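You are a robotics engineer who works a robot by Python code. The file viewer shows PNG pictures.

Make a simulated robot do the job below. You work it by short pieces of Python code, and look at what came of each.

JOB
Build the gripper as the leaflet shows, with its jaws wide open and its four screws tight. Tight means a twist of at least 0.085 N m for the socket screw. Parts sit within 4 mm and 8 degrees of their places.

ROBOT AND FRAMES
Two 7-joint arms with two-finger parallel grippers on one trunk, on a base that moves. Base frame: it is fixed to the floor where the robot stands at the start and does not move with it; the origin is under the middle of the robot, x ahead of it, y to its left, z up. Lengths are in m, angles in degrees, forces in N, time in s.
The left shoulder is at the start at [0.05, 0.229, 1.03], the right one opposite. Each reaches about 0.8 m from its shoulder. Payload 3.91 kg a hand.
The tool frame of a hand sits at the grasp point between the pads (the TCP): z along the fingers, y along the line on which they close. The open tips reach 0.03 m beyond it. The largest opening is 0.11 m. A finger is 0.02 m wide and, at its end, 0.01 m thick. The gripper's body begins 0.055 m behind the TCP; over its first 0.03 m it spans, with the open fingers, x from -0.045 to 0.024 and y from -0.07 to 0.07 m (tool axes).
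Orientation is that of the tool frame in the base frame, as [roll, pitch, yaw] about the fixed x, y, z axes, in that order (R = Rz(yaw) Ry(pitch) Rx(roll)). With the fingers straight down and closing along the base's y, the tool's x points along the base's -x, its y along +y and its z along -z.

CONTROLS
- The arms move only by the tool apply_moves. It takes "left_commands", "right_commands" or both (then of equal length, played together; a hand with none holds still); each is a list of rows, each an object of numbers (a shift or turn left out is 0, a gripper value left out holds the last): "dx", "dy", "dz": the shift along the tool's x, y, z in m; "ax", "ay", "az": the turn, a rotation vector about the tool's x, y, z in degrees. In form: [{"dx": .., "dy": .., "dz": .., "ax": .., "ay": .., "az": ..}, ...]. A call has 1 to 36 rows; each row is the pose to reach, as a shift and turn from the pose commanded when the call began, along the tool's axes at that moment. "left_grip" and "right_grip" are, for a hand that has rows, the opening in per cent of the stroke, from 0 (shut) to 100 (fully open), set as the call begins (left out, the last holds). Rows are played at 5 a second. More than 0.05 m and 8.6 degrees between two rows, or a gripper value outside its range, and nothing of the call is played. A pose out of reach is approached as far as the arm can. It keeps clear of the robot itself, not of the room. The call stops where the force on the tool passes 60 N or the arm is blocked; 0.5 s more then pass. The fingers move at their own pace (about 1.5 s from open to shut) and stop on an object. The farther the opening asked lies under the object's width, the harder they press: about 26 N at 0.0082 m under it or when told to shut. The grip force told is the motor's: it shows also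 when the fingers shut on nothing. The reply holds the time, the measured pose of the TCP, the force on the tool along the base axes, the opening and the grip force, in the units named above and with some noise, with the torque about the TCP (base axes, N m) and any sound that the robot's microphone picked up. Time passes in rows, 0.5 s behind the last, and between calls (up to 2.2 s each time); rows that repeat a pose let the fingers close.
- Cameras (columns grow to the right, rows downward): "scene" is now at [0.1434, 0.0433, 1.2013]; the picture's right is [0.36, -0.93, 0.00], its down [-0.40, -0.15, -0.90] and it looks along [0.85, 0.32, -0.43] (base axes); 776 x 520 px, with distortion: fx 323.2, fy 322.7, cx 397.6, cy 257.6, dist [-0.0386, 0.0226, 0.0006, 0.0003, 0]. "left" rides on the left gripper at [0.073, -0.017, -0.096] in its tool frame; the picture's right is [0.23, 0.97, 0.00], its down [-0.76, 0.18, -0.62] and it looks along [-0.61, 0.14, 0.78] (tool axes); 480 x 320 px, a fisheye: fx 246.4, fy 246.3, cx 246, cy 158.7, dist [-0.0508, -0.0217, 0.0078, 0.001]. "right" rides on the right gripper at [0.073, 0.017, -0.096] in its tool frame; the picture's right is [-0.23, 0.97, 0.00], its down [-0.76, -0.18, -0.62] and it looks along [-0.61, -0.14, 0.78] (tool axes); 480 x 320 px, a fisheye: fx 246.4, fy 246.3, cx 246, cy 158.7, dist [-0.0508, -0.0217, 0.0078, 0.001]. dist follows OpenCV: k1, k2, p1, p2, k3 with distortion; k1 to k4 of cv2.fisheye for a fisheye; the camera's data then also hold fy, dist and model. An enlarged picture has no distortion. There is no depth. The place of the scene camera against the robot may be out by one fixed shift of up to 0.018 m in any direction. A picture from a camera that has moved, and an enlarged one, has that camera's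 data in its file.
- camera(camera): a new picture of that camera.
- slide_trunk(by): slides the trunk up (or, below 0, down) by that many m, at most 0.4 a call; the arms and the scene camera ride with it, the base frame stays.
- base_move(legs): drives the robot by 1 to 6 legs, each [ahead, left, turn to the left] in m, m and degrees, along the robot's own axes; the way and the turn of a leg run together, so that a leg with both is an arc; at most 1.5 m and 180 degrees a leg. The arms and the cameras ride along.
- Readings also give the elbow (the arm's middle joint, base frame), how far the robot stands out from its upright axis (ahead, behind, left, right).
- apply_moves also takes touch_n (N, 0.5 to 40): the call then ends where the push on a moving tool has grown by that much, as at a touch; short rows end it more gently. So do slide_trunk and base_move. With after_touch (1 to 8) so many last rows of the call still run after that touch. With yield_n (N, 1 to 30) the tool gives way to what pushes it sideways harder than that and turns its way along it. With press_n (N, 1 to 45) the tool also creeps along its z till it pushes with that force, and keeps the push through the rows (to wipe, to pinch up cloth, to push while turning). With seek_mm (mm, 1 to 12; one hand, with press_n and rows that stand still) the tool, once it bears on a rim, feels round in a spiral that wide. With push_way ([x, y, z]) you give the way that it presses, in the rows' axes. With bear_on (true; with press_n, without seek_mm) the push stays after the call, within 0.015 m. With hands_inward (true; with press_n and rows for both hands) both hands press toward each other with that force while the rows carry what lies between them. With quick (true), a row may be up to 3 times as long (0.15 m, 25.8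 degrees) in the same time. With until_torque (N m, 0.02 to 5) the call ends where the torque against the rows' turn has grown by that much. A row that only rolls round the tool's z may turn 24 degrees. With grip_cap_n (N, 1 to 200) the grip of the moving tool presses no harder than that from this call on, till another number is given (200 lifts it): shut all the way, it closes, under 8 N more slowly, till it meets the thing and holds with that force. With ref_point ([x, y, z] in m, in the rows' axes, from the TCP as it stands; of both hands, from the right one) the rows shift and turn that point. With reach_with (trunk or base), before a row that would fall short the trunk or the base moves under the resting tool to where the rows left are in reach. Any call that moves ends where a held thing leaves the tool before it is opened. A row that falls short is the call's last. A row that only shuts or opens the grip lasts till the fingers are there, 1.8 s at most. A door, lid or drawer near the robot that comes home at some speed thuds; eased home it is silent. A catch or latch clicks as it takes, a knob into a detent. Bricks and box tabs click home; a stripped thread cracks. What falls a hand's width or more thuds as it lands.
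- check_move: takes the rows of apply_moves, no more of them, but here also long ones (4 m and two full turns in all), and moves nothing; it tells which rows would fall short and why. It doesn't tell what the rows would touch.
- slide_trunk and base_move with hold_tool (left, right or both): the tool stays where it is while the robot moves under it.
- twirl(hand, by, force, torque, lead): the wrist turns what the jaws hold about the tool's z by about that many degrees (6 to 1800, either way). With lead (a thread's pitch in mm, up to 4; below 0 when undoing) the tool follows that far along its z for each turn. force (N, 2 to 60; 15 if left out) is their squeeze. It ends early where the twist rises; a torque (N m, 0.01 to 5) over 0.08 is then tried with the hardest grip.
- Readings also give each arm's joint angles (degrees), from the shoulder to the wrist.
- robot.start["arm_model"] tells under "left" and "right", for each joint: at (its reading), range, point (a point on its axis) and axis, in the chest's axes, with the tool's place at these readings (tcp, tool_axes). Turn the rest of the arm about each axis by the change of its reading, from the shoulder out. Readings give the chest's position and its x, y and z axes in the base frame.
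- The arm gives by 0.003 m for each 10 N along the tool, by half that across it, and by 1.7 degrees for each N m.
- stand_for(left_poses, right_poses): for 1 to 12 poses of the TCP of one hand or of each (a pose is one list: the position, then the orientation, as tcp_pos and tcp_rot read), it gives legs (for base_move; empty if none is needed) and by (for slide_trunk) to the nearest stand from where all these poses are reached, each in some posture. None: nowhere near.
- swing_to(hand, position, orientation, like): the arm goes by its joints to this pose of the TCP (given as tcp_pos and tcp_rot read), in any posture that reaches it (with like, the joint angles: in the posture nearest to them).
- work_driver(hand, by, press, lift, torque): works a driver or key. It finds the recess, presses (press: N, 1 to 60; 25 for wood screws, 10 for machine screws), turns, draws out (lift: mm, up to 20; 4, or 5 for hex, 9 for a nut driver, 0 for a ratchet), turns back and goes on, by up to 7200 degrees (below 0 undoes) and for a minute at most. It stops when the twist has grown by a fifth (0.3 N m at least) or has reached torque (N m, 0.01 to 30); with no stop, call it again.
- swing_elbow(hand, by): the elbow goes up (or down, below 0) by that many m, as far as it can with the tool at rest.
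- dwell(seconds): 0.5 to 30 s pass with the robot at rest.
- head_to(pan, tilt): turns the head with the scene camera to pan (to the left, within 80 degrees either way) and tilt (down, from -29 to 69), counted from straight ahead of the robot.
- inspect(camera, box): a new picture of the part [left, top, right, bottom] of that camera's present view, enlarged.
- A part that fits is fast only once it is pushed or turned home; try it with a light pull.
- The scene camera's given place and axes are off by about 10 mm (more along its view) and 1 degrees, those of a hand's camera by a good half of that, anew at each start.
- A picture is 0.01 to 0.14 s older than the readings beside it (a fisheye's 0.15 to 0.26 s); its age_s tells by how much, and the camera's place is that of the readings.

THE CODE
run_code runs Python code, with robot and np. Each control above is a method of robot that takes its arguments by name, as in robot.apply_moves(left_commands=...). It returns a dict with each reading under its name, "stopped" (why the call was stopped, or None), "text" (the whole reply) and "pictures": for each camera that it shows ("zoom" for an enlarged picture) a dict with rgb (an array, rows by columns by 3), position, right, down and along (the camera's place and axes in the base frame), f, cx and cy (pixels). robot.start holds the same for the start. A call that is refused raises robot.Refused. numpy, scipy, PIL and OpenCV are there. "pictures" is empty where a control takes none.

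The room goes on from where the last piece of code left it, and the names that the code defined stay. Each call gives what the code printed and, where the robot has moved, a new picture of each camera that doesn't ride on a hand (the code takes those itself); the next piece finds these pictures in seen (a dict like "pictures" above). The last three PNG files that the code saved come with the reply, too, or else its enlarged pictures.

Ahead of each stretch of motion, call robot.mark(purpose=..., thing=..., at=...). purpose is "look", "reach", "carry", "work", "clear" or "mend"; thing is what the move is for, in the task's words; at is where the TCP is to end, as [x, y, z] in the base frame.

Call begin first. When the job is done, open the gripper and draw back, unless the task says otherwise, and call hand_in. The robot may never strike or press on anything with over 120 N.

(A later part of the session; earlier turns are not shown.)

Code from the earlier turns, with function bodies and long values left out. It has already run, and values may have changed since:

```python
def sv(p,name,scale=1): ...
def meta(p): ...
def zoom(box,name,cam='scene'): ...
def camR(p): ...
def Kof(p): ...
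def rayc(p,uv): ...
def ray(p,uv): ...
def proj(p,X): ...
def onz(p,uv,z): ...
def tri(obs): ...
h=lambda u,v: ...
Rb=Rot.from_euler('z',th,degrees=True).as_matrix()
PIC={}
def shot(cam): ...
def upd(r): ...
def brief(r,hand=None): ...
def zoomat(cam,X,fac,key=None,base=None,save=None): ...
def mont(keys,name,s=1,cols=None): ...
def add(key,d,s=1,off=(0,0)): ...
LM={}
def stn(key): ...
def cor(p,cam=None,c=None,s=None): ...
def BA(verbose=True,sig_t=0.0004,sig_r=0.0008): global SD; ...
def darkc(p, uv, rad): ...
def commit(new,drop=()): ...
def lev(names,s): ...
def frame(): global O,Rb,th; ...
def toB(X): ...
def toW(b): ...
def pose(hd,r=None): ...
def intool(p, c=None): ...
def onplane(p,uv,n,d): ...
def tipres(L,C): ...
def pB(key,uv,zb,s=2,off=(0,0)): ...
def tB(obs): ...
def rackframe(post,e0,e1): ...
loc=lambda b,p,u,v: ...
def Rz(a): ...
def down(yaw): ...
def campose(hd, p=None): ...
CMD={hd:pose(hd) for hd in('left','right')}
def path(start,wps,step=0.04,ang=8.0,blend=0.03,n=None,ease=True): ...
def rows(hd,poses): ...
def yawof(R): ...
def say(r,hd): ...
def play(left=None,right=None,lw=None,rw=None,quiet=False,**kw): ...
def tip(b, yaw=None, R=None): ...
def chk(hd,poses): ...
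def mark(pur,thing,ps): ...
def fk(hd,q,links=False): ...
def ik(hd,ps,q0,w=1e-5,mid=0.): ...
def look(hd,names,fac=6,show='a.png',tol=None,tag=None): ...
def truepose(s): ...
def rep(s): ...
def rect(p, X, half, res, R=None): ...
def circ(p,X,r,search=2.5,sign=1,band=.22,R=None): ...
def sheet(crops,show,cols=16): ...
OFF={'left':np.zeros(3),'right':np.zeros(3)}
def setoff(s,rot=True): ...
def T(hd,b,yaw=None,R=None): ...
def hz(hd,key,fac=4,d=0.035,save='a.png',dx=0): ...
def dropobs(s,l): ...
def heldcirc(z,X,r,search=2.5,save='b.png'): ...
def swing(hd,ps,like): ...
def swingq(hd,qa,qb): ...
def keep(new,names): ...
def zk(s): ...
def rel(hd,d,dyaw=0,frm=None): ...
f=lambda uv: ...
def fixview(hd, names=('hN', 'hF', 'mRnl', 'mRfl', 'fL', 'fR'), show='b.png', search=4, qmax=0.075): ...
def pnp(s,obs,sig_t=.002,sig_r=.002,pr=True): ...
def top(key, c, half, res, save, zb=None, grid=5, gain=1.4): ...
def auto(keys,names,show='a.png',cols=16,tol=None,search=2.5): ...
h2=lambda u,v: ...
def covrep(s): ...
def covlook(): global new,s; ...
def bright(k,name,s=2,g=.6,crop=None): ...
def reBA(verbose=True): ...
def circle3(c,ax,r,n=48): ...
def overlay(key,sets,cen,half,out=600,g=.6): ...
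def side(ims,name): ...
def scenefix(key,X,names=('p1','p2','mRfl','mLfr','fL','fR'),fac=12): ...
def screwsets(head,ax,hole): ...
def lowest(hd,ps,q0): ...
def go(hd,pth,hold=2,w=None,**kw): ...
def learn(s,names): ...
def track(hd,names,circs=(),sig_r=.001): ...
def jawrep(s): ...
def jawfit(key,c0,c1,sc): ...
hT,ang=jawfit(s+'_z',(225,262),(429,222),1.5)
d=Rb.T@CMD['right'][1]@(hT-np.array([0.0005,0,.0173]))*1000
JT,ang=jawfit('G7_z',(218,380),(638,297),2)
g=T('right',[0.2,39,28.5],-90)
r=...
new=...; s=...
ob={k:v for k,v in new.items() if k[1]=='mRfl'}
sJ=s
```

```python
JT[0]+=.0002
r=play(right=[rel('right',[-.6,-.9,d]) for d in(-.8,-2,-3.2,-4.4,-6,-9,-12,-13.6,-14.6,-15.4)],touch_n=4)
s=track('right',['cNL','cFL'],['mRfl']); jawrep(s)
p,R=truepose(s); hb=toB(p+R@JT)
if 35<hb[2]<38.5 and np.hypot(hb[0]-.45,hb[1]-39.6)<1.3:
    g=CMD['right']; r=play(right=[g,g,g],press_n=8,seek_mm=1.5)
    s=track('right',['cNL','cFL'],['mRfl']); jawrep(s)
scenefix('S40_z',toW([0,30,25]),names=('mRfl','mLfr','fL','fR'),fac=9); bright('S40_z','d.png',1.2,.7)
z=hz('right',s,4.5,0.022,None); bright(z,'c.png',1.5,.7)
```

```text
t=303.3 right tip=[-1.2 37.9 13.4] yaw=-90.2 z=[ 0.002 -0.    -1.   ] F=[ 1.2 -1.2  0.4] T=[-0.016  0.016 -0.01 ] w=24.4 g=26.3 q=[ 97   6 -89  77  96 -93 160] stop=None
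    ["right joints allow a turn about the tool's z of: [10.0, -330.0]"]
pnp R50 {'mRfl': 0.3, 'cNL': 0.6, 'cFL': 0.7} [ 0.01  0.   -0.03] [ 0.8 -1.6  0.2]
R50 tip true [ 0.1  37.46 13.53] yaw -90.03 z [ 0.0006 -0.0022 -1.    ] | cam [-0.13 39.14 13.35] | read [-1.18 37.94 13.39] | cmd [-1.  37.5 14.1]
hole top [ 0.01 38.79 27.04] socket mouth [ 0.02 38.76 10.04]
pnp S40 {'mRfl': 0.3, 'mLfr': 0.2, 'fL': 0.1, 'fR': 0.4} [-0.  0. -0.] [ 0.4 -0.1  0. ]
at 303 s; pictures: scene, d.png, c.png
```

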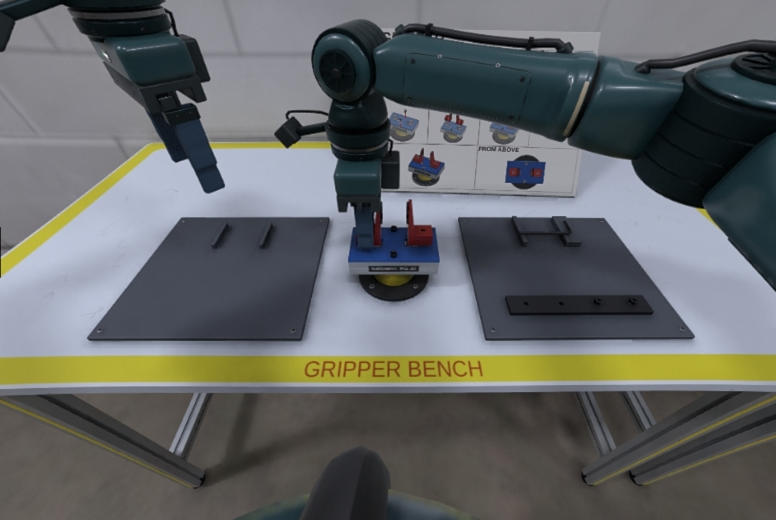

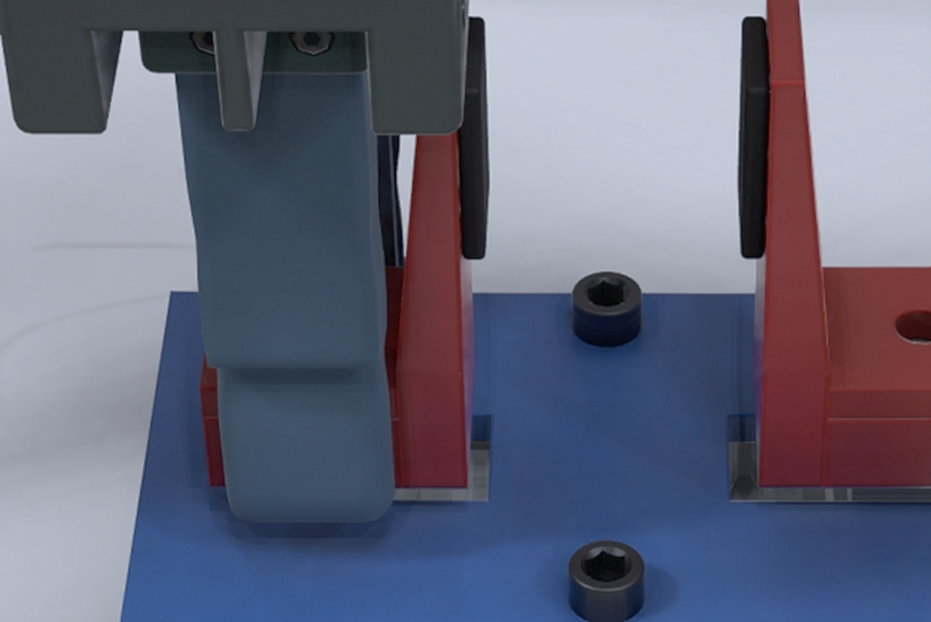

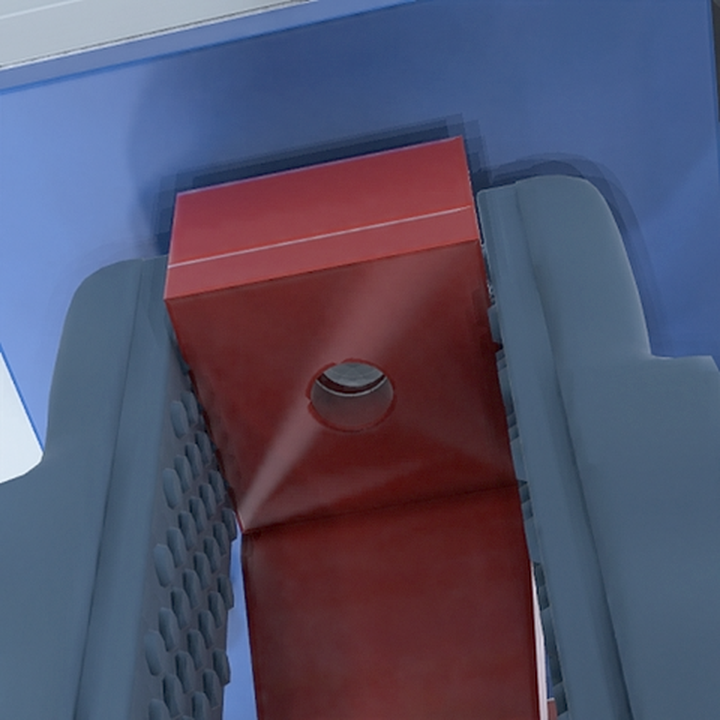

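```python
mark('work','second jaw (open it fully)',rel('right',[0,1.6,0]))
r=play(right=[rel('right',[.2,d,-.2]) for d in(.7,1.3,1.8,2.1)],touch_n=3)
s=track('right',['cNL','cFL'],['mRfl']); jawrep(s)
mark('clear','second jaw',rel('right',[0,0,70]))
r=play(right=[CMD['right']],rw=36,quiet=True)
OFF['right']=Rb@np.array([1.2,1.0,-1.3])/1000
b3=toB(LM['s3']); EO=6.5
mark('reach','third screw',tip([b3[0]-EO,b3[1],-42.3],0))
g=T('right',[b3[0]-EO,b3[1],-34],0)
r=go('right',path(CMD['right'],[rel('right',[0,3,24]),T('right',[-70,45,48],-75),T('right',[-75,-130,45],-25),T('right',[b3[0]-EO,b3[1],0],0),g],blend=.015))
s,new=fixview('right',['mRnl','mRnr','fR','fL','mRfr','mRfl'],show=None); pnp(s,new,sig_t=.0015,sig_r=.0015); rep(s)
z=hz('right',s,5,0.033,None); bright(z,'c.png',1.2,.5)
Xc,rr,q,I=circ(cor(s+'_z'),LM['s3'],3.25); print(toB(Xc),rr,q)
scenefix('S41_z',toW([0,0,30]),names=('mRfl','mLfr','fL','fR'),fac=6); bright('S41_z','d.png',1.5,.7)
for X in (toW([0,40,26.8]),toW([0,-40,26.8])): X2,rr,q,I=circ(cor('S41_z'),X,3.4); print(toB(X2),rr,q)
```

```text
t=304.3 right tip=[-0.4 39.3 14.4] yaw=-90.2 z=[-0.    -0.002 -1.   ] F=[ 0.2 -0.6 -0.1] T=[-0.003  0.022  0.01 ] w=24.4 g=26.0 q=[ 97   6 -89  76  96 -93 160] stop=None
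    ["right joints allow a turn about the tool's z of: [10.0, -330.0]"]
pnp R51 {'cNL': 0.4, 'cFL': 0.4} [ 0.   -0.01 -0.02] [ 0.8  0.4 -0.2]
R51 tip true [ 0.1  38.45 12.98] yaw -90.07 z [ 0.0001 -0.0014 -1.    ] | cam [-0.81 38.3  13.19] | read [-0.35 39.28 14.39] | cmd [-0.8 39.6 13.9]
hole top [ 0.01 39.78 26.5 ] socket mouth [ 0.01 39.76  9.5 ]
t=308.6 right tip=[ -77.5 -285.3  -34.1] yaw=-0.4 z=[ 0.  0. -1.] F=[-0.8 -1.  -0.5] T=[ 0.    0.   -0.04] w=36.3 g=0.1 q=[ 84  67 -82 116  89 -93  49] stop=None
    ["right joints allow a turn about the tool's z of: [120.0, -220.0]"]
pnp R52 {'mRnl': 0.1, 'mRnr': 0.0} [0.   0.   0.01] [-0.8  0.   0.8]
R52 tip true [ -78.47 -283.95  -34.38] yaw -0.31 z [ 0.0038 -0.0005 -1.    ] | cam [ -77.73 -284.26  -35.22] | read [ -77.5  -285.27  -34.11] | cmd [ -77.78 -285.52  -32.7 ]
[ -69.7841 -284.427   -37.8414] 3.2398515064713944 0.03791064118401888
pnp S41 {'mRfl': 0.3, 'mLfr': 0.2, 'fL': 0.1, 'fR': 0.4} [-0.  0. -0.] [ 0.3 -0.1 -0. ]
[ 1.0511 39.244  26.8   ] 3.2819339460194104 0.1249250426796375
[  0.9126 -40.6771  26.8   ] 3.25954234846213 0.06634081195869879
at 309 s; pictures: scene, c.png, d.png
```

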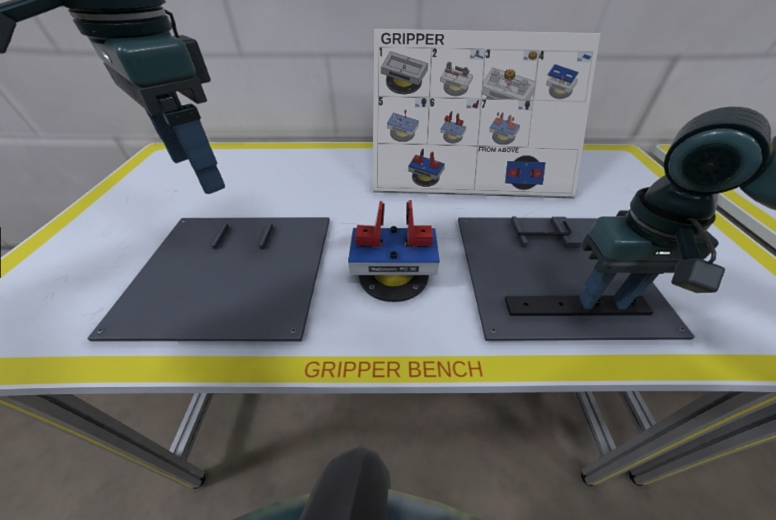

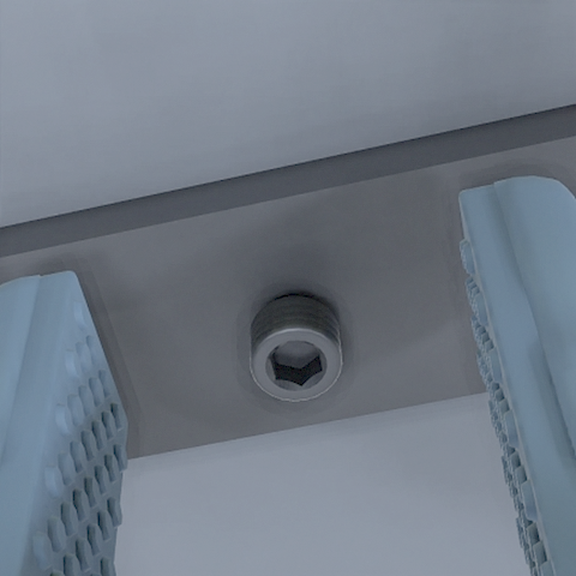

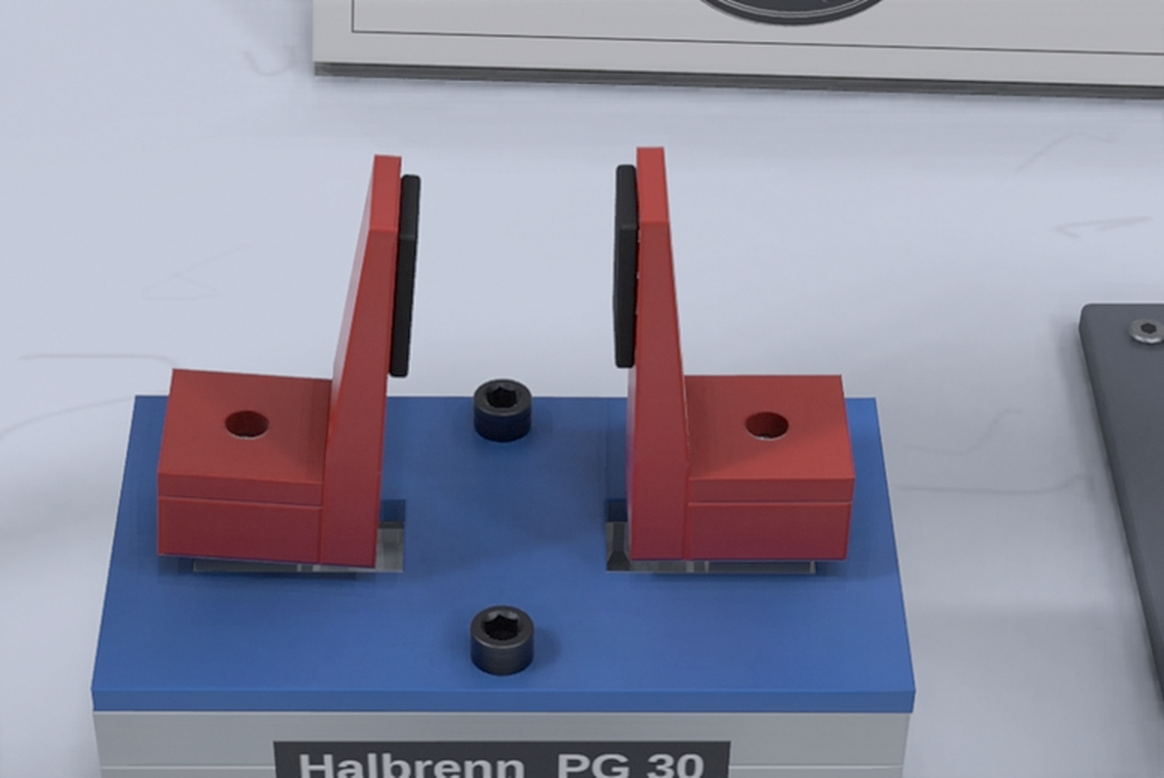

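```python
g=rel('right',[2.2,-.5,-8.1]); r=play(right=[rel('right',[2.2,-.5,-4.5]),g,g],rw=24,quiet=True)
r=play(right=[g],rw=0)
s,new=fixview('right',['mRnl','mRnr','fR','fL'],show=None); pnp(s,new,sig_t=.0015,sig_r=.001,pr=False); rep(s)
p,R=truepose(s); HT=R.T@(Xc-p); HT[1]=0.0001; print('head in tool',HT*1000)
z=hz('right',s,6,0.03,None,dx=-.004)
head=p+R@HT; side([overlay(s+'_z',screwsets(head,R[:,2],head)[:2],head,16)],'a.png')
for b,y in(([0,46,40],-62),([0,46,40],-90),([0,46,40],-100)): print(y,ik('right',tip(b,y),[95,8,-86,78,95,-95,140])[0].round(),ik('left',tip(b,y),[100,20,-85,85,95,-100,-10])[0].round())
```

```text
t=310.3 right tip=[ -76.4 -286.   -42.4] yaw=-0.4 z=[ 0.  0. -1.] F=[0.1 0.5 0.9] T=[-0.003 -0.009  0.01 ] w=8.3 g=25.7 q=[ 86  66 -86 116  89 -92  49] stop=None
    ["right joints allow a turn about the tool's z of: [120.0, -220.0]"]
R53 tip true [ -75.23 -284.86  -42.37] yaw -0.36 z [ 0.0038 -0.0015 -1.    ] | cam [ -75.33 -285.68  -42.81] | read [ -76.36 -285.96  -42.41] | cmd [ -75.58 -286.02  -40.8 ]
head in tool [-5.463   0.1    25.4894]
-62 [ 97.   5. -85.  74.  96. -97. 132.] [ 97.  18. -85.  86.  97. -97.   6.]
-90 [ 98.   5. -86.  74.  96. -97. 160.] [ 97.  18. -85.  85.  96. -98. -22.]
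-100 [ 98.   5. -86.  74.  97. -97. 170.] [ 97.  18. -84.  85.  96. -98. -32.]
at 310 s; pictures: scene, a.png
```

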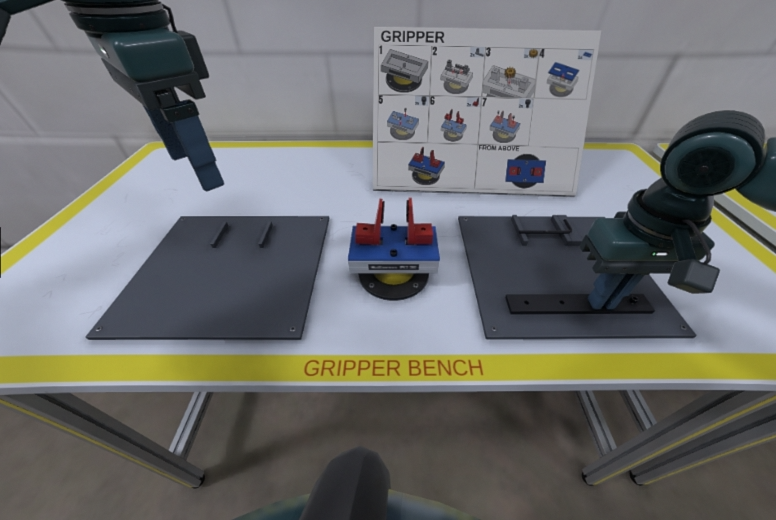

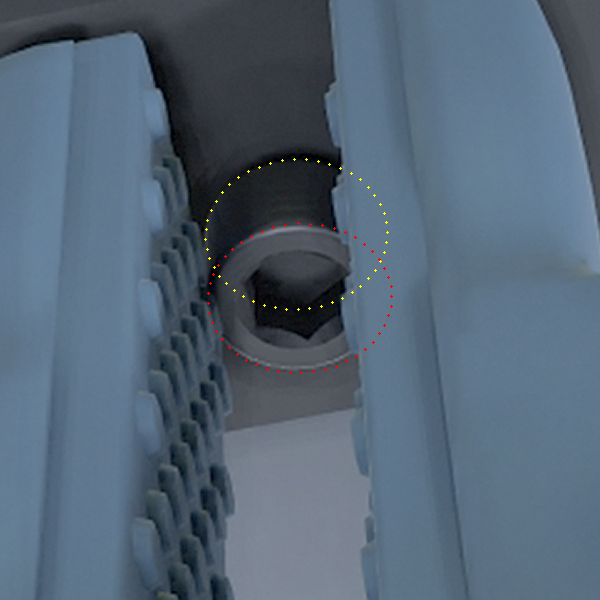

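```python
def S(hd,xy,ztip,yaw,eo):
    # pose with the screw's axis (eo mm toward the tool's -x) at xy, fingertips at ztip
    a=np.radians(yaw); return T(hd,[xy[0]-eo*np.cos(a),xy[1]-eo*np.sin(a),ztip],yaw)
OFF['right']=Rb@np.array([1.0,.3,-1.2])/1000
g=S('right',[.4,39.6],40.5,-69,5.5); mark('carry','third screw',S('right',[.4,39.6],32,-69,5.5))
r=go('right',path(CMD['right'],[rel('right',[0,0,70]),T('right',[-50,-90,100],-35),S('right',[0,46],100,-69,5.5),S('right',[.4,40.5],58,-69,5.5),g],blend=.025))
if r:
    s,new=fixview('right',['sF','sN','mRnl','mRfl','fL','fR'])
    z=hz('right',s,2.4,0.04,None); bright(z,'c.png',2,.7)
    scenefix('S42_z',toW([0,35,30]),names=('mRfl','mLfr','fL','fR'),fac=10); bright('S42_z','d.png',1.5,.7)
```

```text
t=313.9 right tip=[-2.8 45.2 41.5] yaw=-69.2 z=[-0.004 -0.005 -1.   ] F=[-0.  -0.1  0.6] T=[ 0.    0.   -0.06] w=8.3 g=26.3 q=[102   5 -91  74 101 -93 139] stop=None
    ["right joints allow a turn about the tool's z of: [30.0, -310.0]"]
pnp S42 {'mRfl': 0.3, 'mLfr': 0.2, 'fL': 0.1, 'fR': 0.4} [-0.  0. -0.] [ 0.2 -0.2  0.1]
at 314 s; pictures: scene, b.png, c.png, d.png
```

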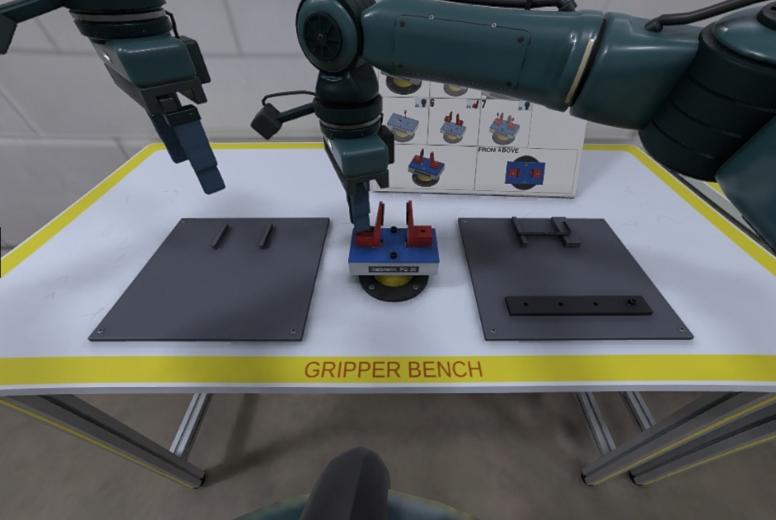

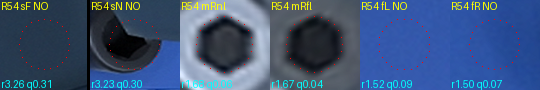

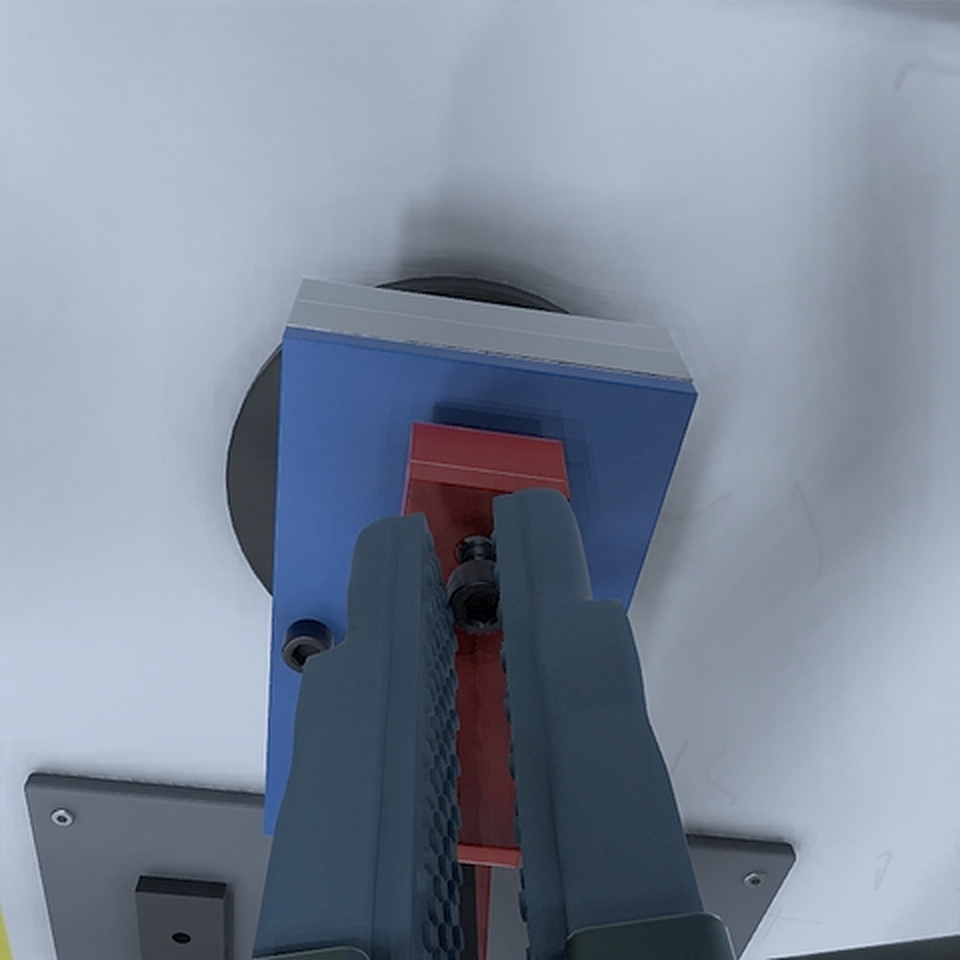

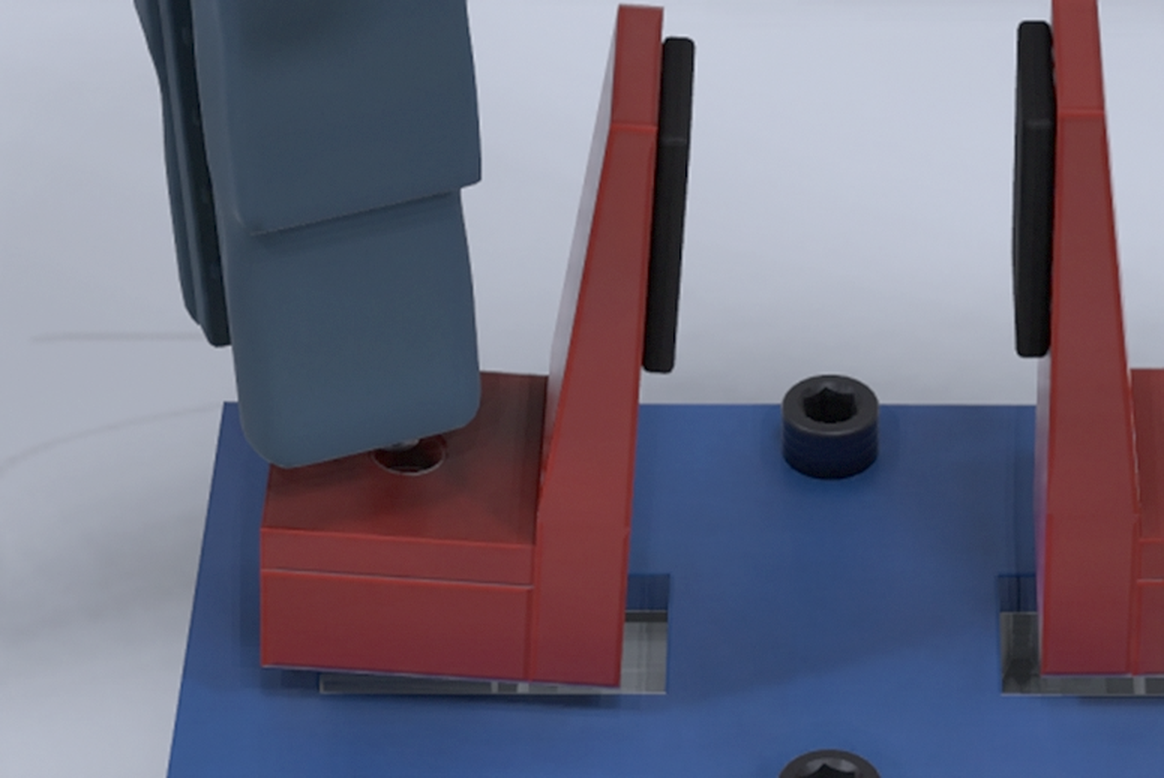

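```python
ob={k:v for k,v in new.items() if k[1] in('mRfl','mRnl')}
for l,uv in dict(cNL=(283,338),cFL=(697,394),uNL=(302,279)).items(): ob[(s+'_z',l)]=h2(*uv)
pnp(s,ob,sig_t=.0015,sig_r=.001); rep(s); learn(s,['cNL','cFL'])
print('jaw near back top',tB([(s+'_z',(408,482),2),('S42_z',(260,527),1.5)]),'far',pB(s+'_z',(570,499),28.3),'hole scene',pB('S42_z',(410,454),27.4,1.5))
HL=toW([.3,39.3,27.4])
zoomat('right',proj(cor(s+'_full'),HL),8,s+'_h',PIC[s+'_full'])
p,R=truepose(s); head=p+R@HT; print('head',toB(head),'tip',toB(head+.0157*R[:,2]))
sets=screwsets(head,R[:,2],HL); side([overlay(k,sets,head+.011*R[:,2],14,g=.5) for k in(s+'_h','S42_z')],'a.png')
```

```text
pnp R54 {'mRnl': 0.2, 'mRfl': 0.4, 'cNL': 0.7, 'cFL': 0.1, 'uNL': 1.0} [-0.   -0.   -0.02] [ 0.2  0.9 -0.6]
R54 tip true [-2.01 45.67 40.36] yaw -69.04 z [-0.0016 -0.0062 -1.    ] | cam [-2.47 44.93 40.92] | read [-2.78 45.21 41.49] | cmd [-2.57 44.43 41.7 ]
jaw near back top (array([-12.7,  51.5,  29. ]), [0.1, 0.1]) far [12.5518 51.4575 28.3   ] hole scene [-0.5126 38.8782 27.4   ]
head [ 0.0423 40.6316 44.8968] tip [ 0.018  40.5345 29.1972]
at 314 s; pictures: a.png
```

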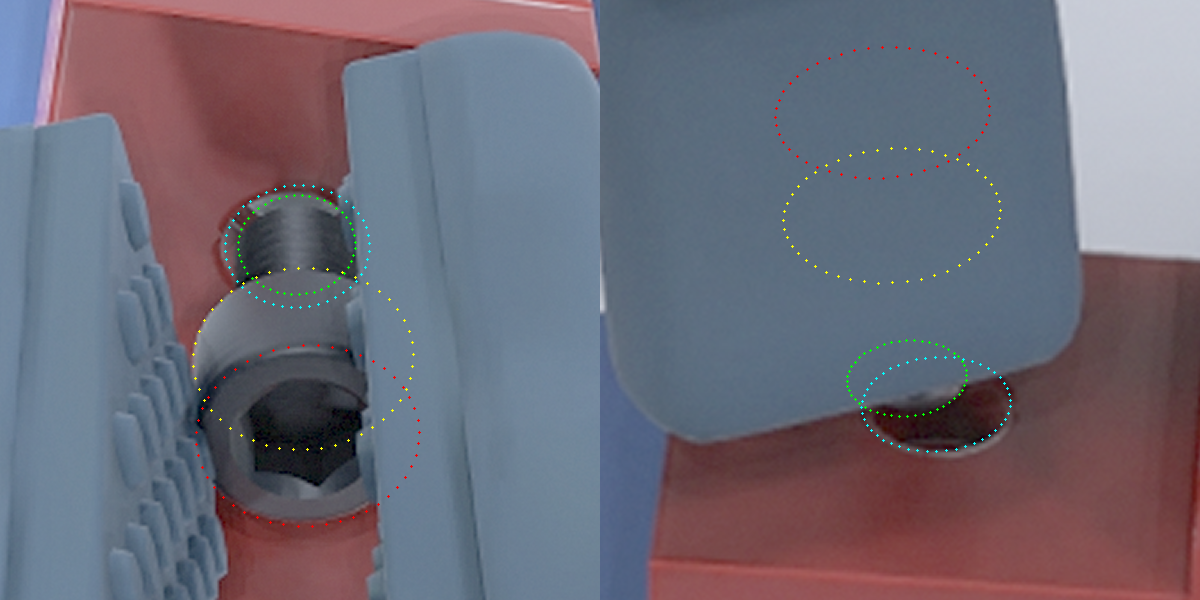

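```python
r=play(right=[rel('right',[-.1,-1.1,d]) for d in(-.4,-1.4,-2.8,-4.5,-6.5,-7.8,-8.6,-9.3,-9.9)],touch_n=4)
s=track('right',['cNL','cFL'],['mRfl','mRnl'])
zoomat('right',proj(cor(s+'_full'),HL+[0,0,.004]),8,s+'_h',PIC[s+'_full']); scenefix('S43_z',toW([0,35,30]),names=('mRfl','mLfr','fL','fR'),fac=10)
p,R=truepose(s); head=p+R@HT; print('head',toB(head),'tip',toB(head+.0157*R[:,2]))
sets=screwsets(head,R[:,2],HL); side([overlay(k,sets,head+.006*R[:,2],22,g=.5) for k in(s+'_h','S43_z')],'a.png')
```

```text
t=316.3 right tip=[-3.3 43.8 33. ] yaw=-69.1 z=[-0.005 -0.006 -1.   ] F=[0.8 0.5 0.5] T=[ 0.013  0.006 -0.02 ] w=8.3 g=25.9 q=[101   5 -92  75 100 -92 139] stop=stopped in row 9 (right hand): the force on the tool changed by as much as was asked; the commanded pose now lies on the row's line, as far along as the tool got
    ["right joints allow a turn about the tool's z of: [30.0, -310.0]", "stopped in row 9 (right hand): the force on the tool changed by as much as was asked; the commanded pose now lies on the row's line, as far along as the tool got"]
pnp R55 {'mRfl': 0.6, 'mRnl': 0.2, 'cNL': 0.5, 'cFL': 0.7} [ 0.04  0.03 -0.01] [0.6 0.5 0.9]
R55 tip true [-1.89 43.83 31.95] yaw -68.99 z [-0.0032 -0.007  -1.    ] | cam [-2.6  43.44 31.15] | read [-3.3  43.77 32.99] | cmd [-3.3  43.77 32.99]
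pnp S43 {'mRfl': 0.2, 'mLfr': 0.2, 'fL': 0.1, 'fR': 0.4} [-0.  0. -0.] [ 0.3 -0.2  0.1]
head [ 0.1773 38.7978 36.4902] tip [ 0.1264 38.6874 20.7907]
at 316 s; pictures: scene, a.png
```

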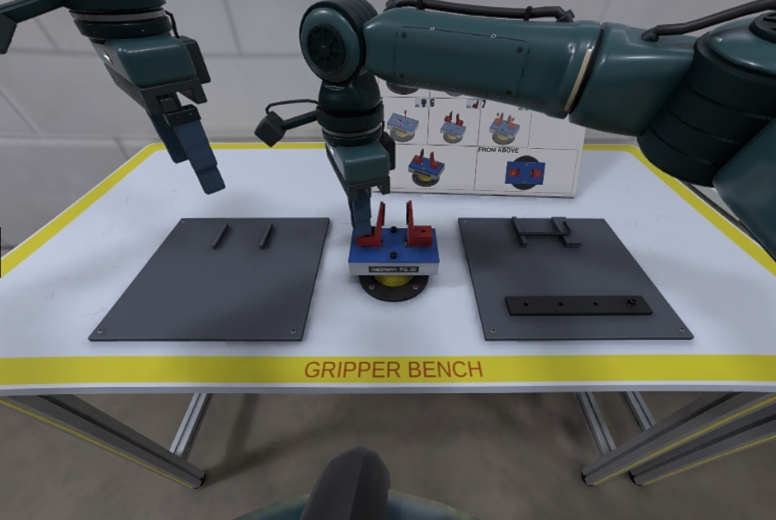

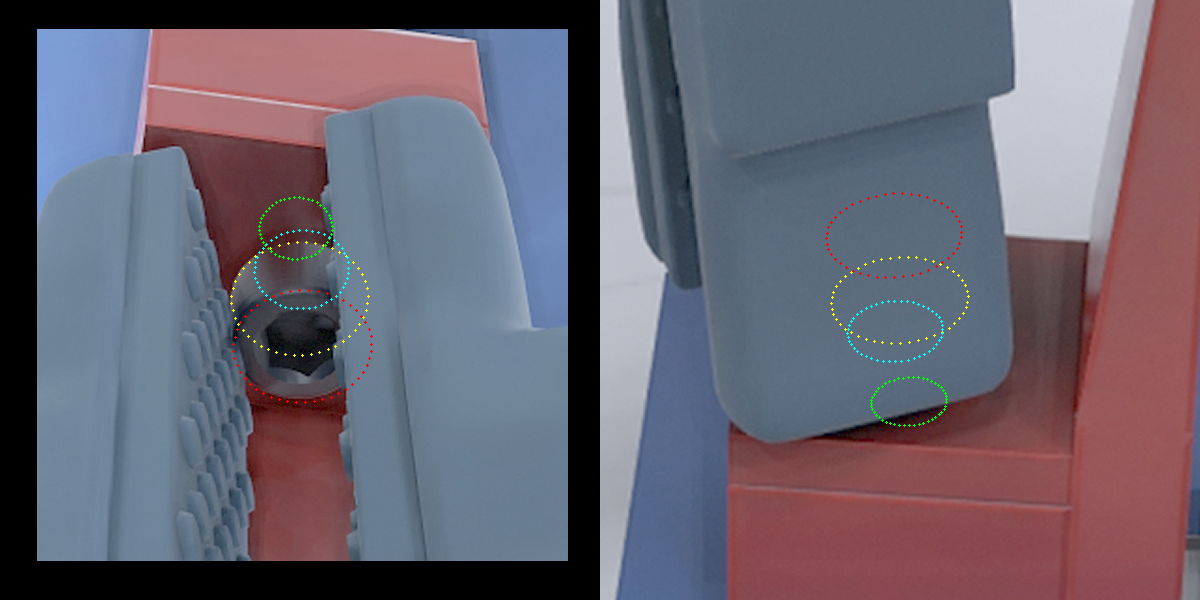

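```python
def about(ps,hT,dyaw,dz=0,dxy=(0,0)):
    p,R=ps; c=p+R@hT; Q=Rz(dyaw); return c+Q@(p-c)+Rb@np.array([dxy[0],dxy[1],dz])/1000,Q@R
mark('work','third screw',about(CMD['right'],HT,-28))
c0=CMD['right']; r=play(right=[about(c0,HT,-28*f,-.5*min(1,2*f),(0,.3)) for f in(.25,.5,.75,1,1)])
r=play(right=[CMD['right']],rw=18,quiet=True)
s=track('right',[],['mRfl','mRnl'])
zoomat('right',proj(cor(s+'_full'),HL+[0,0,.006]),7,s+'_h',PIC[s+'_full']); scenefix('S44_z',toW([0,35,30]),names=('mRfl','mLfr','fL','fR'),fac=10)
head=toW([.1,39.4,36.2]); sets=screwsets(head,np.array([0,0,-1.]),HL)[:2]; side([overlay(k,sets,head,20,g=.5) for k in(s+'_h','S44_z')],'a.png')
```

```text
t=317.4 right tip=[ 0.2 43.6 33.4] yaw=-97.2 z=[ 0.001  0.005 -1.   ] F=[-1.1 -0.9 -0.6] T=[-0.063 -0.    -0.01 ] w=8.3 g=26.4 q=[101   5 -92  75 101 -92 166] stop=None
    ["right joints allow a turn about the tool's z of: [30.0, -330.0]"]
pnp R56 {'mRfl': 0.0} [-0. -0. -0.] [-0.2 -0.4  0.3]
R56 tip true [ 0.66 45.17 32.94] yaw -97.23 z [-0.0005  0.0044 -1.    ] | cam [ 1.   45.53 32.69] | read [ 0.39 43.89 33.39] | cmd [-0.69 44.45 32.49]
pnp S44 {'mRfl': 0.2, 'mLfr': 0.1, 'fL': 0.2, 'fR': 0.4} [-0.  0. -0.] [ 0.3 -0.2  0.1]
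at 318 s; pictures: scene, a.png
```

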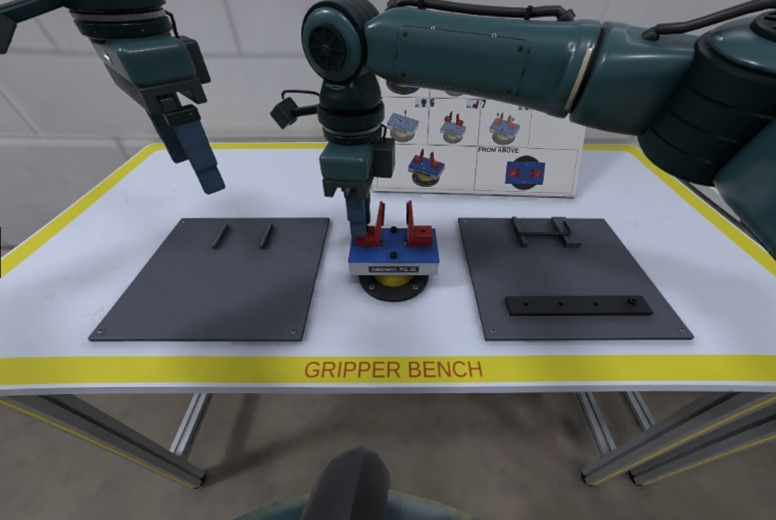

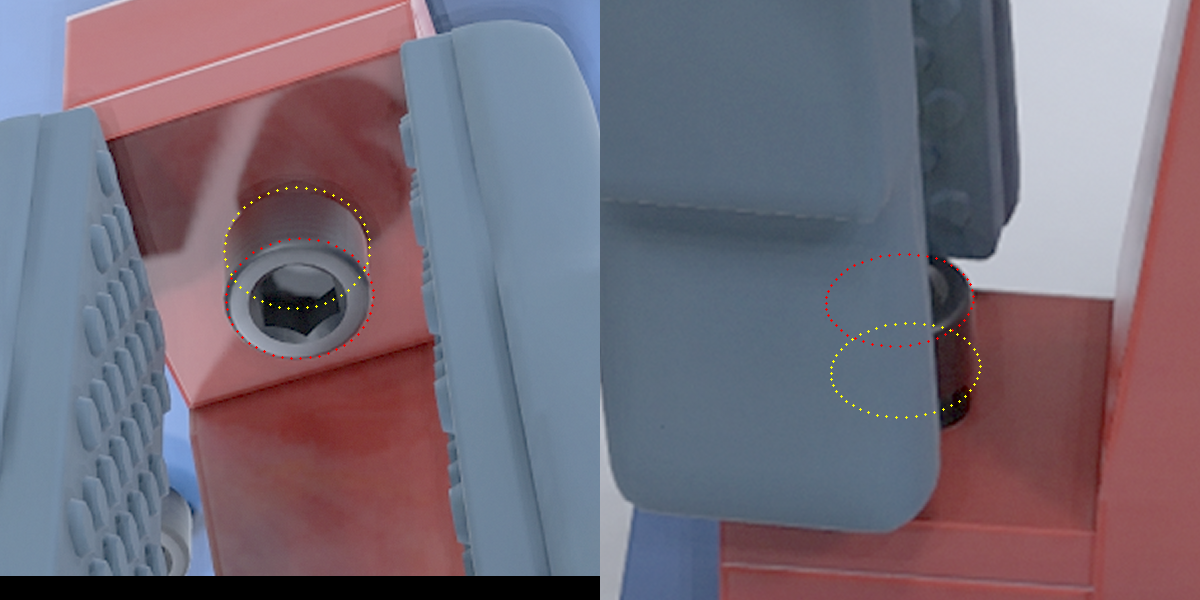

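```python
OFF['right']=Rb@np.array([.3,.8,-1.5])/1000; OFF['left']=Rb@np.array([-.3,0,-1.0])/1000
b4=toB(LM['s4']); EO=6.7
gR=T('right',[b4[0]-EO,b4[1],-33],0); gL=S('left',[.1,39.4],41,-63,EO)
pr=path(CMD['right'],[rel('right',[0,3,30]),rel('right',[0,3,66]),T('right',[-50,-110,100],-45),T('right',[b4[0]-EO,b4[1],20],0),gR],blend=.02)
pl=path(CMD['left'],[S('left',[0,55],85,-63,EO),S('left',[.1,41],58,-63,EO),gL],blend=.025)
pl=[CMD['left']]*max(12,len(pr)-len(pl))+pl; n=max(len(pl),len(pr))+2; pl+=[gL]*(n-len(pl)); pr+=[gR]*(n-len(pr))
t=robot.check_move(left_commands=rows('left',pl),right_commands=rows('right',pr))['text']; print(n,t)
if 'every row is in reach' in t and 'short' not in t:
    robot.mark(purpose='reach',thing='third screw (left hand) and fourth screw (right hand)',at=[round(float(v),4) for v in gL[0]])
    r=play(left=pl,right=pr,lw=16,rw=22)
    s,new=fixview('left',['sF','sN','mRnl','mRfl'])
    z=hz('left',s,2.4,0.04,None); bright(z,'c.png',2,.7)
    scenefix('S45_z',toW([0,35,30]),names=('mRfl','mLfr','fL','fR'),fac=10); bright('S45_z','d.png',1.2,.7)
```

```text
21 every row is in reach
t=322.3 left tip=[-5.5 46.7 39.2] yaw=-63.2 z=[ 0.002 -0.005 -1.   ] F=[ 0.4 -0.3  0.5] T=[0. 0. 0.] w=16.1 g=0.1 q=[100  19 -90  88  99 -94   6] stop=None
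    ["left joints allow a turn about the tool's z of: [170.0, -170.0]", "right joints allow a turn about the tool's z of: [130.0, -210.0]"]
t=322.3 right tip=[ -75.3 -333.9  -33.4] yaw=-0.2 z=[ 0.005  0.005 -1.   ] F=[ 0.3 -0.6  0.8] T=[-0.013 -0.006  0.   ] w=22.4 g=0.0 q=[ 87  73 -86 113  90 -91  40] stop=None
    ["left joints allow a turn about the tool's z of: [170.0, -170.0]", "right joints allow a turn about the tool's z of: [130.0, -210.0]"]
pnp S45 {'mRfl': 0.3, 'mLfr': 0.2, 'fL': 0.1, 'fR': 0.4} [-0.  0. -0.] [ 0.3 -0.1  0.1]
at 322 s; pictures: scene, b.png, c.png, d.png
```

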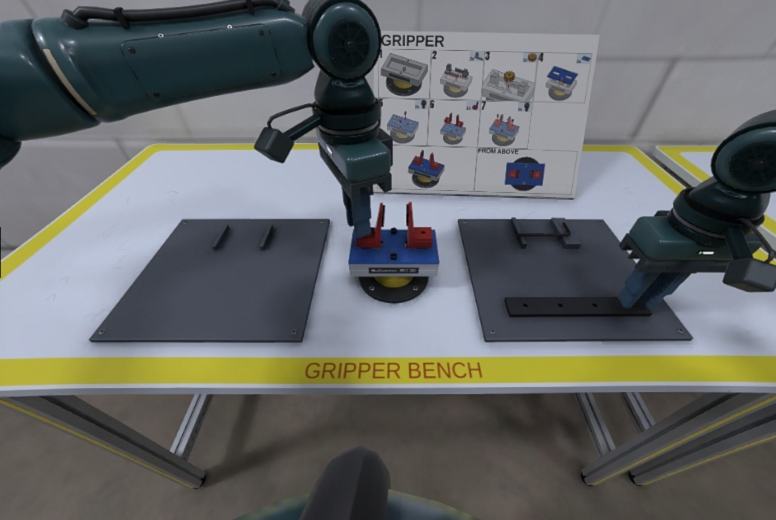

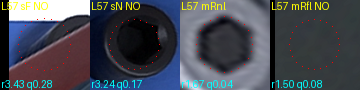

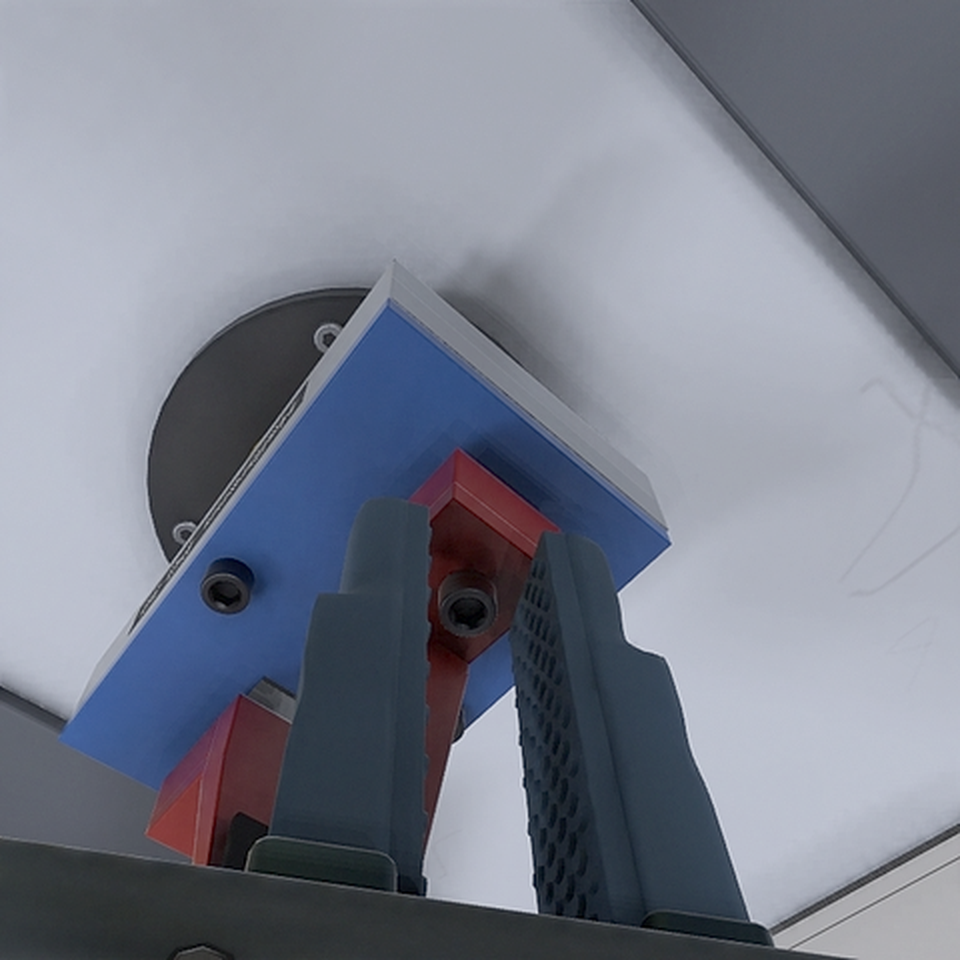

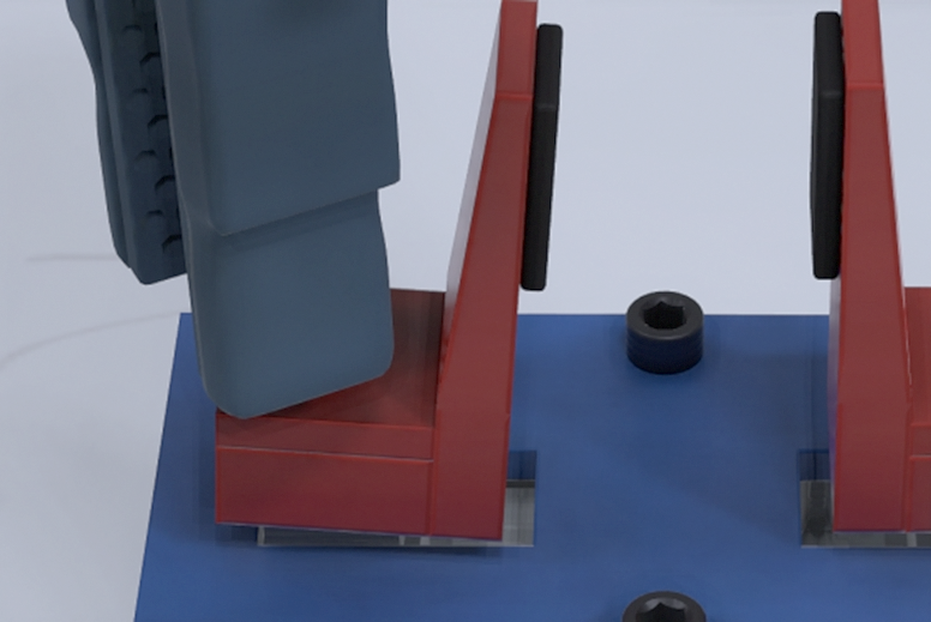

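```python
ob={k:v for k,v in new.items() if k[1] in('mRnl',)}
for l,uv in dict(cNL=(388,305),cFL=(671,544),cNR=(59,739),uNL=(394,259)).items(): ob[(s+'_z',l)]=h2(*uv)
pnp(s,ob,sig_t=.0015,sig_r=.001); rep(s); learn(s,['cNL','cFL','cNR'])
def headfit(s,X,save='a.png'):
    hd=PIC[s+'_full']['cam']; zoomat(hd,proj(cor(s+'_full'),X),8,s+'_h',PIC[s+'_full'])
    Xc,rr,q,I=circ(cor(s+'_h'),X,3.25,search=2.5); p,R=truepose(s); ht=R.T@(Xc-p)
    print('head',toB(Xc).round(2),'r %.2f q %.2f'%(rr,q),'in tool',(ht*1000).round(2))
    if save: overlay(s+'_h',[(circle3(Xc,[0,0,1],.0049),(255,0,0)),(circle3(Xc,[0,0,1],.00325),(0,255,0))],Xc,14,g=.5).save(save)
    return Xc,ht
Xc,ht=headfit(s,toW([.1,39.4,36.2]))
```

```text
pnp L57 {'mRnl': 0.4, 'cNL': 0.8, 'cFL': 0.5, 'cNR': 0.7, 'uNL': 0.6} [0.01 0.   0.  ] [-0.5  0.5 -0.3]
L57 tip true [-5.12 46.7  38.93] yaw -63.36 z [ 0.0034 -0.0049 -1.    ] | cam [-4.84 46.08 39.24] | read [-5.48 46.71 39.19] | cmd [-2.64 45.37 42.  ]
head [ 0.54 39.67 36.2 ] r 2.87 q 0.10 in tool [-8.81  1.9  32.78]
at 322 s; pictures: a.png
```

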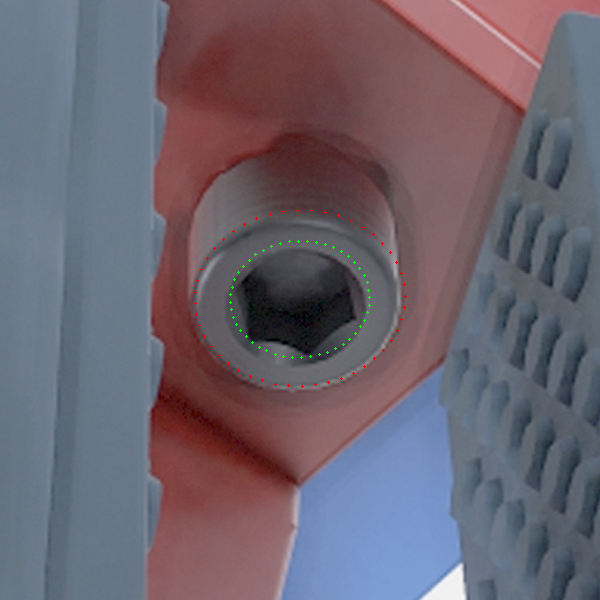

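```python
g=rel('left',[2.5,-1.4,-7.2],.3); r=play(left=[rel('left',[2.5,-1.4,-2],.3),g,g],quiet=True)
s=track('left',['cNL','cFL','cNR'],['mRnl']); Xc,ht=headfit(s,toW([.4,39.35,36.2]),'a.png')
scenefix('S46_z',toW([0,35,30]),names=('mRfl','mLfr','fL','fR'),fac=10); bright('S46_z','d.png',1,.7)
p,R=truepose(s); tb=toB(p+.03*R[:,2]); dd=np.array([-2.64,45.32,31.6])-tb; print('left to do',dd)
EH=np.array([-EO/1000,0,.03])
if np.abs(dd).max()<1.2:
    mark('work','third screw',CMD['left'])
    c0=CMD['left']; r=play(left=[c0,c0]+[about(c0,EH,-54*k/7,-.15*k/7) for k in range(1,8)],lw=0,until_torque=.1)
    z=hz('left','G8',3.5,0.03,None); bright(z,'c.png',1.5,.6)
    bright(zoomat('scene',toW([0,35,30]),10),'e.png',1,.7)
```

```text
pnp L58 {'mRnl': 0.8, 'cNL': 0.8, 'cFL': 0.8, 'cNR': 0.2} [ 0.04 -0.03  0.01] [0.5 1.3 2.7]
L58 tip true [-1.56 45.24 35.2 ] yaw -63.28 z [ 0.0014 -0.005  -1.    ] | cam [-2.51 44.05 32.45] | read [-1.85 44.2  33.99] | cmd [-0.14 43.97 34.8 ]
head [ 0.72 39.25 36.2 ] r 3.21 q 0.10 in tool [-6.38 -0.65 29.03]
pnp S46 {'mRfl': 0.3, 'mLfr': 0.2, 'fL': 0.1, 'fR': 0.4} [-0.  0. -0.] [ 0.2 -0.2  0.2]
left to do [-1.0759  0.0834 -3.5983]
at 323 s; pictures: scene, a.png, d.png
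```

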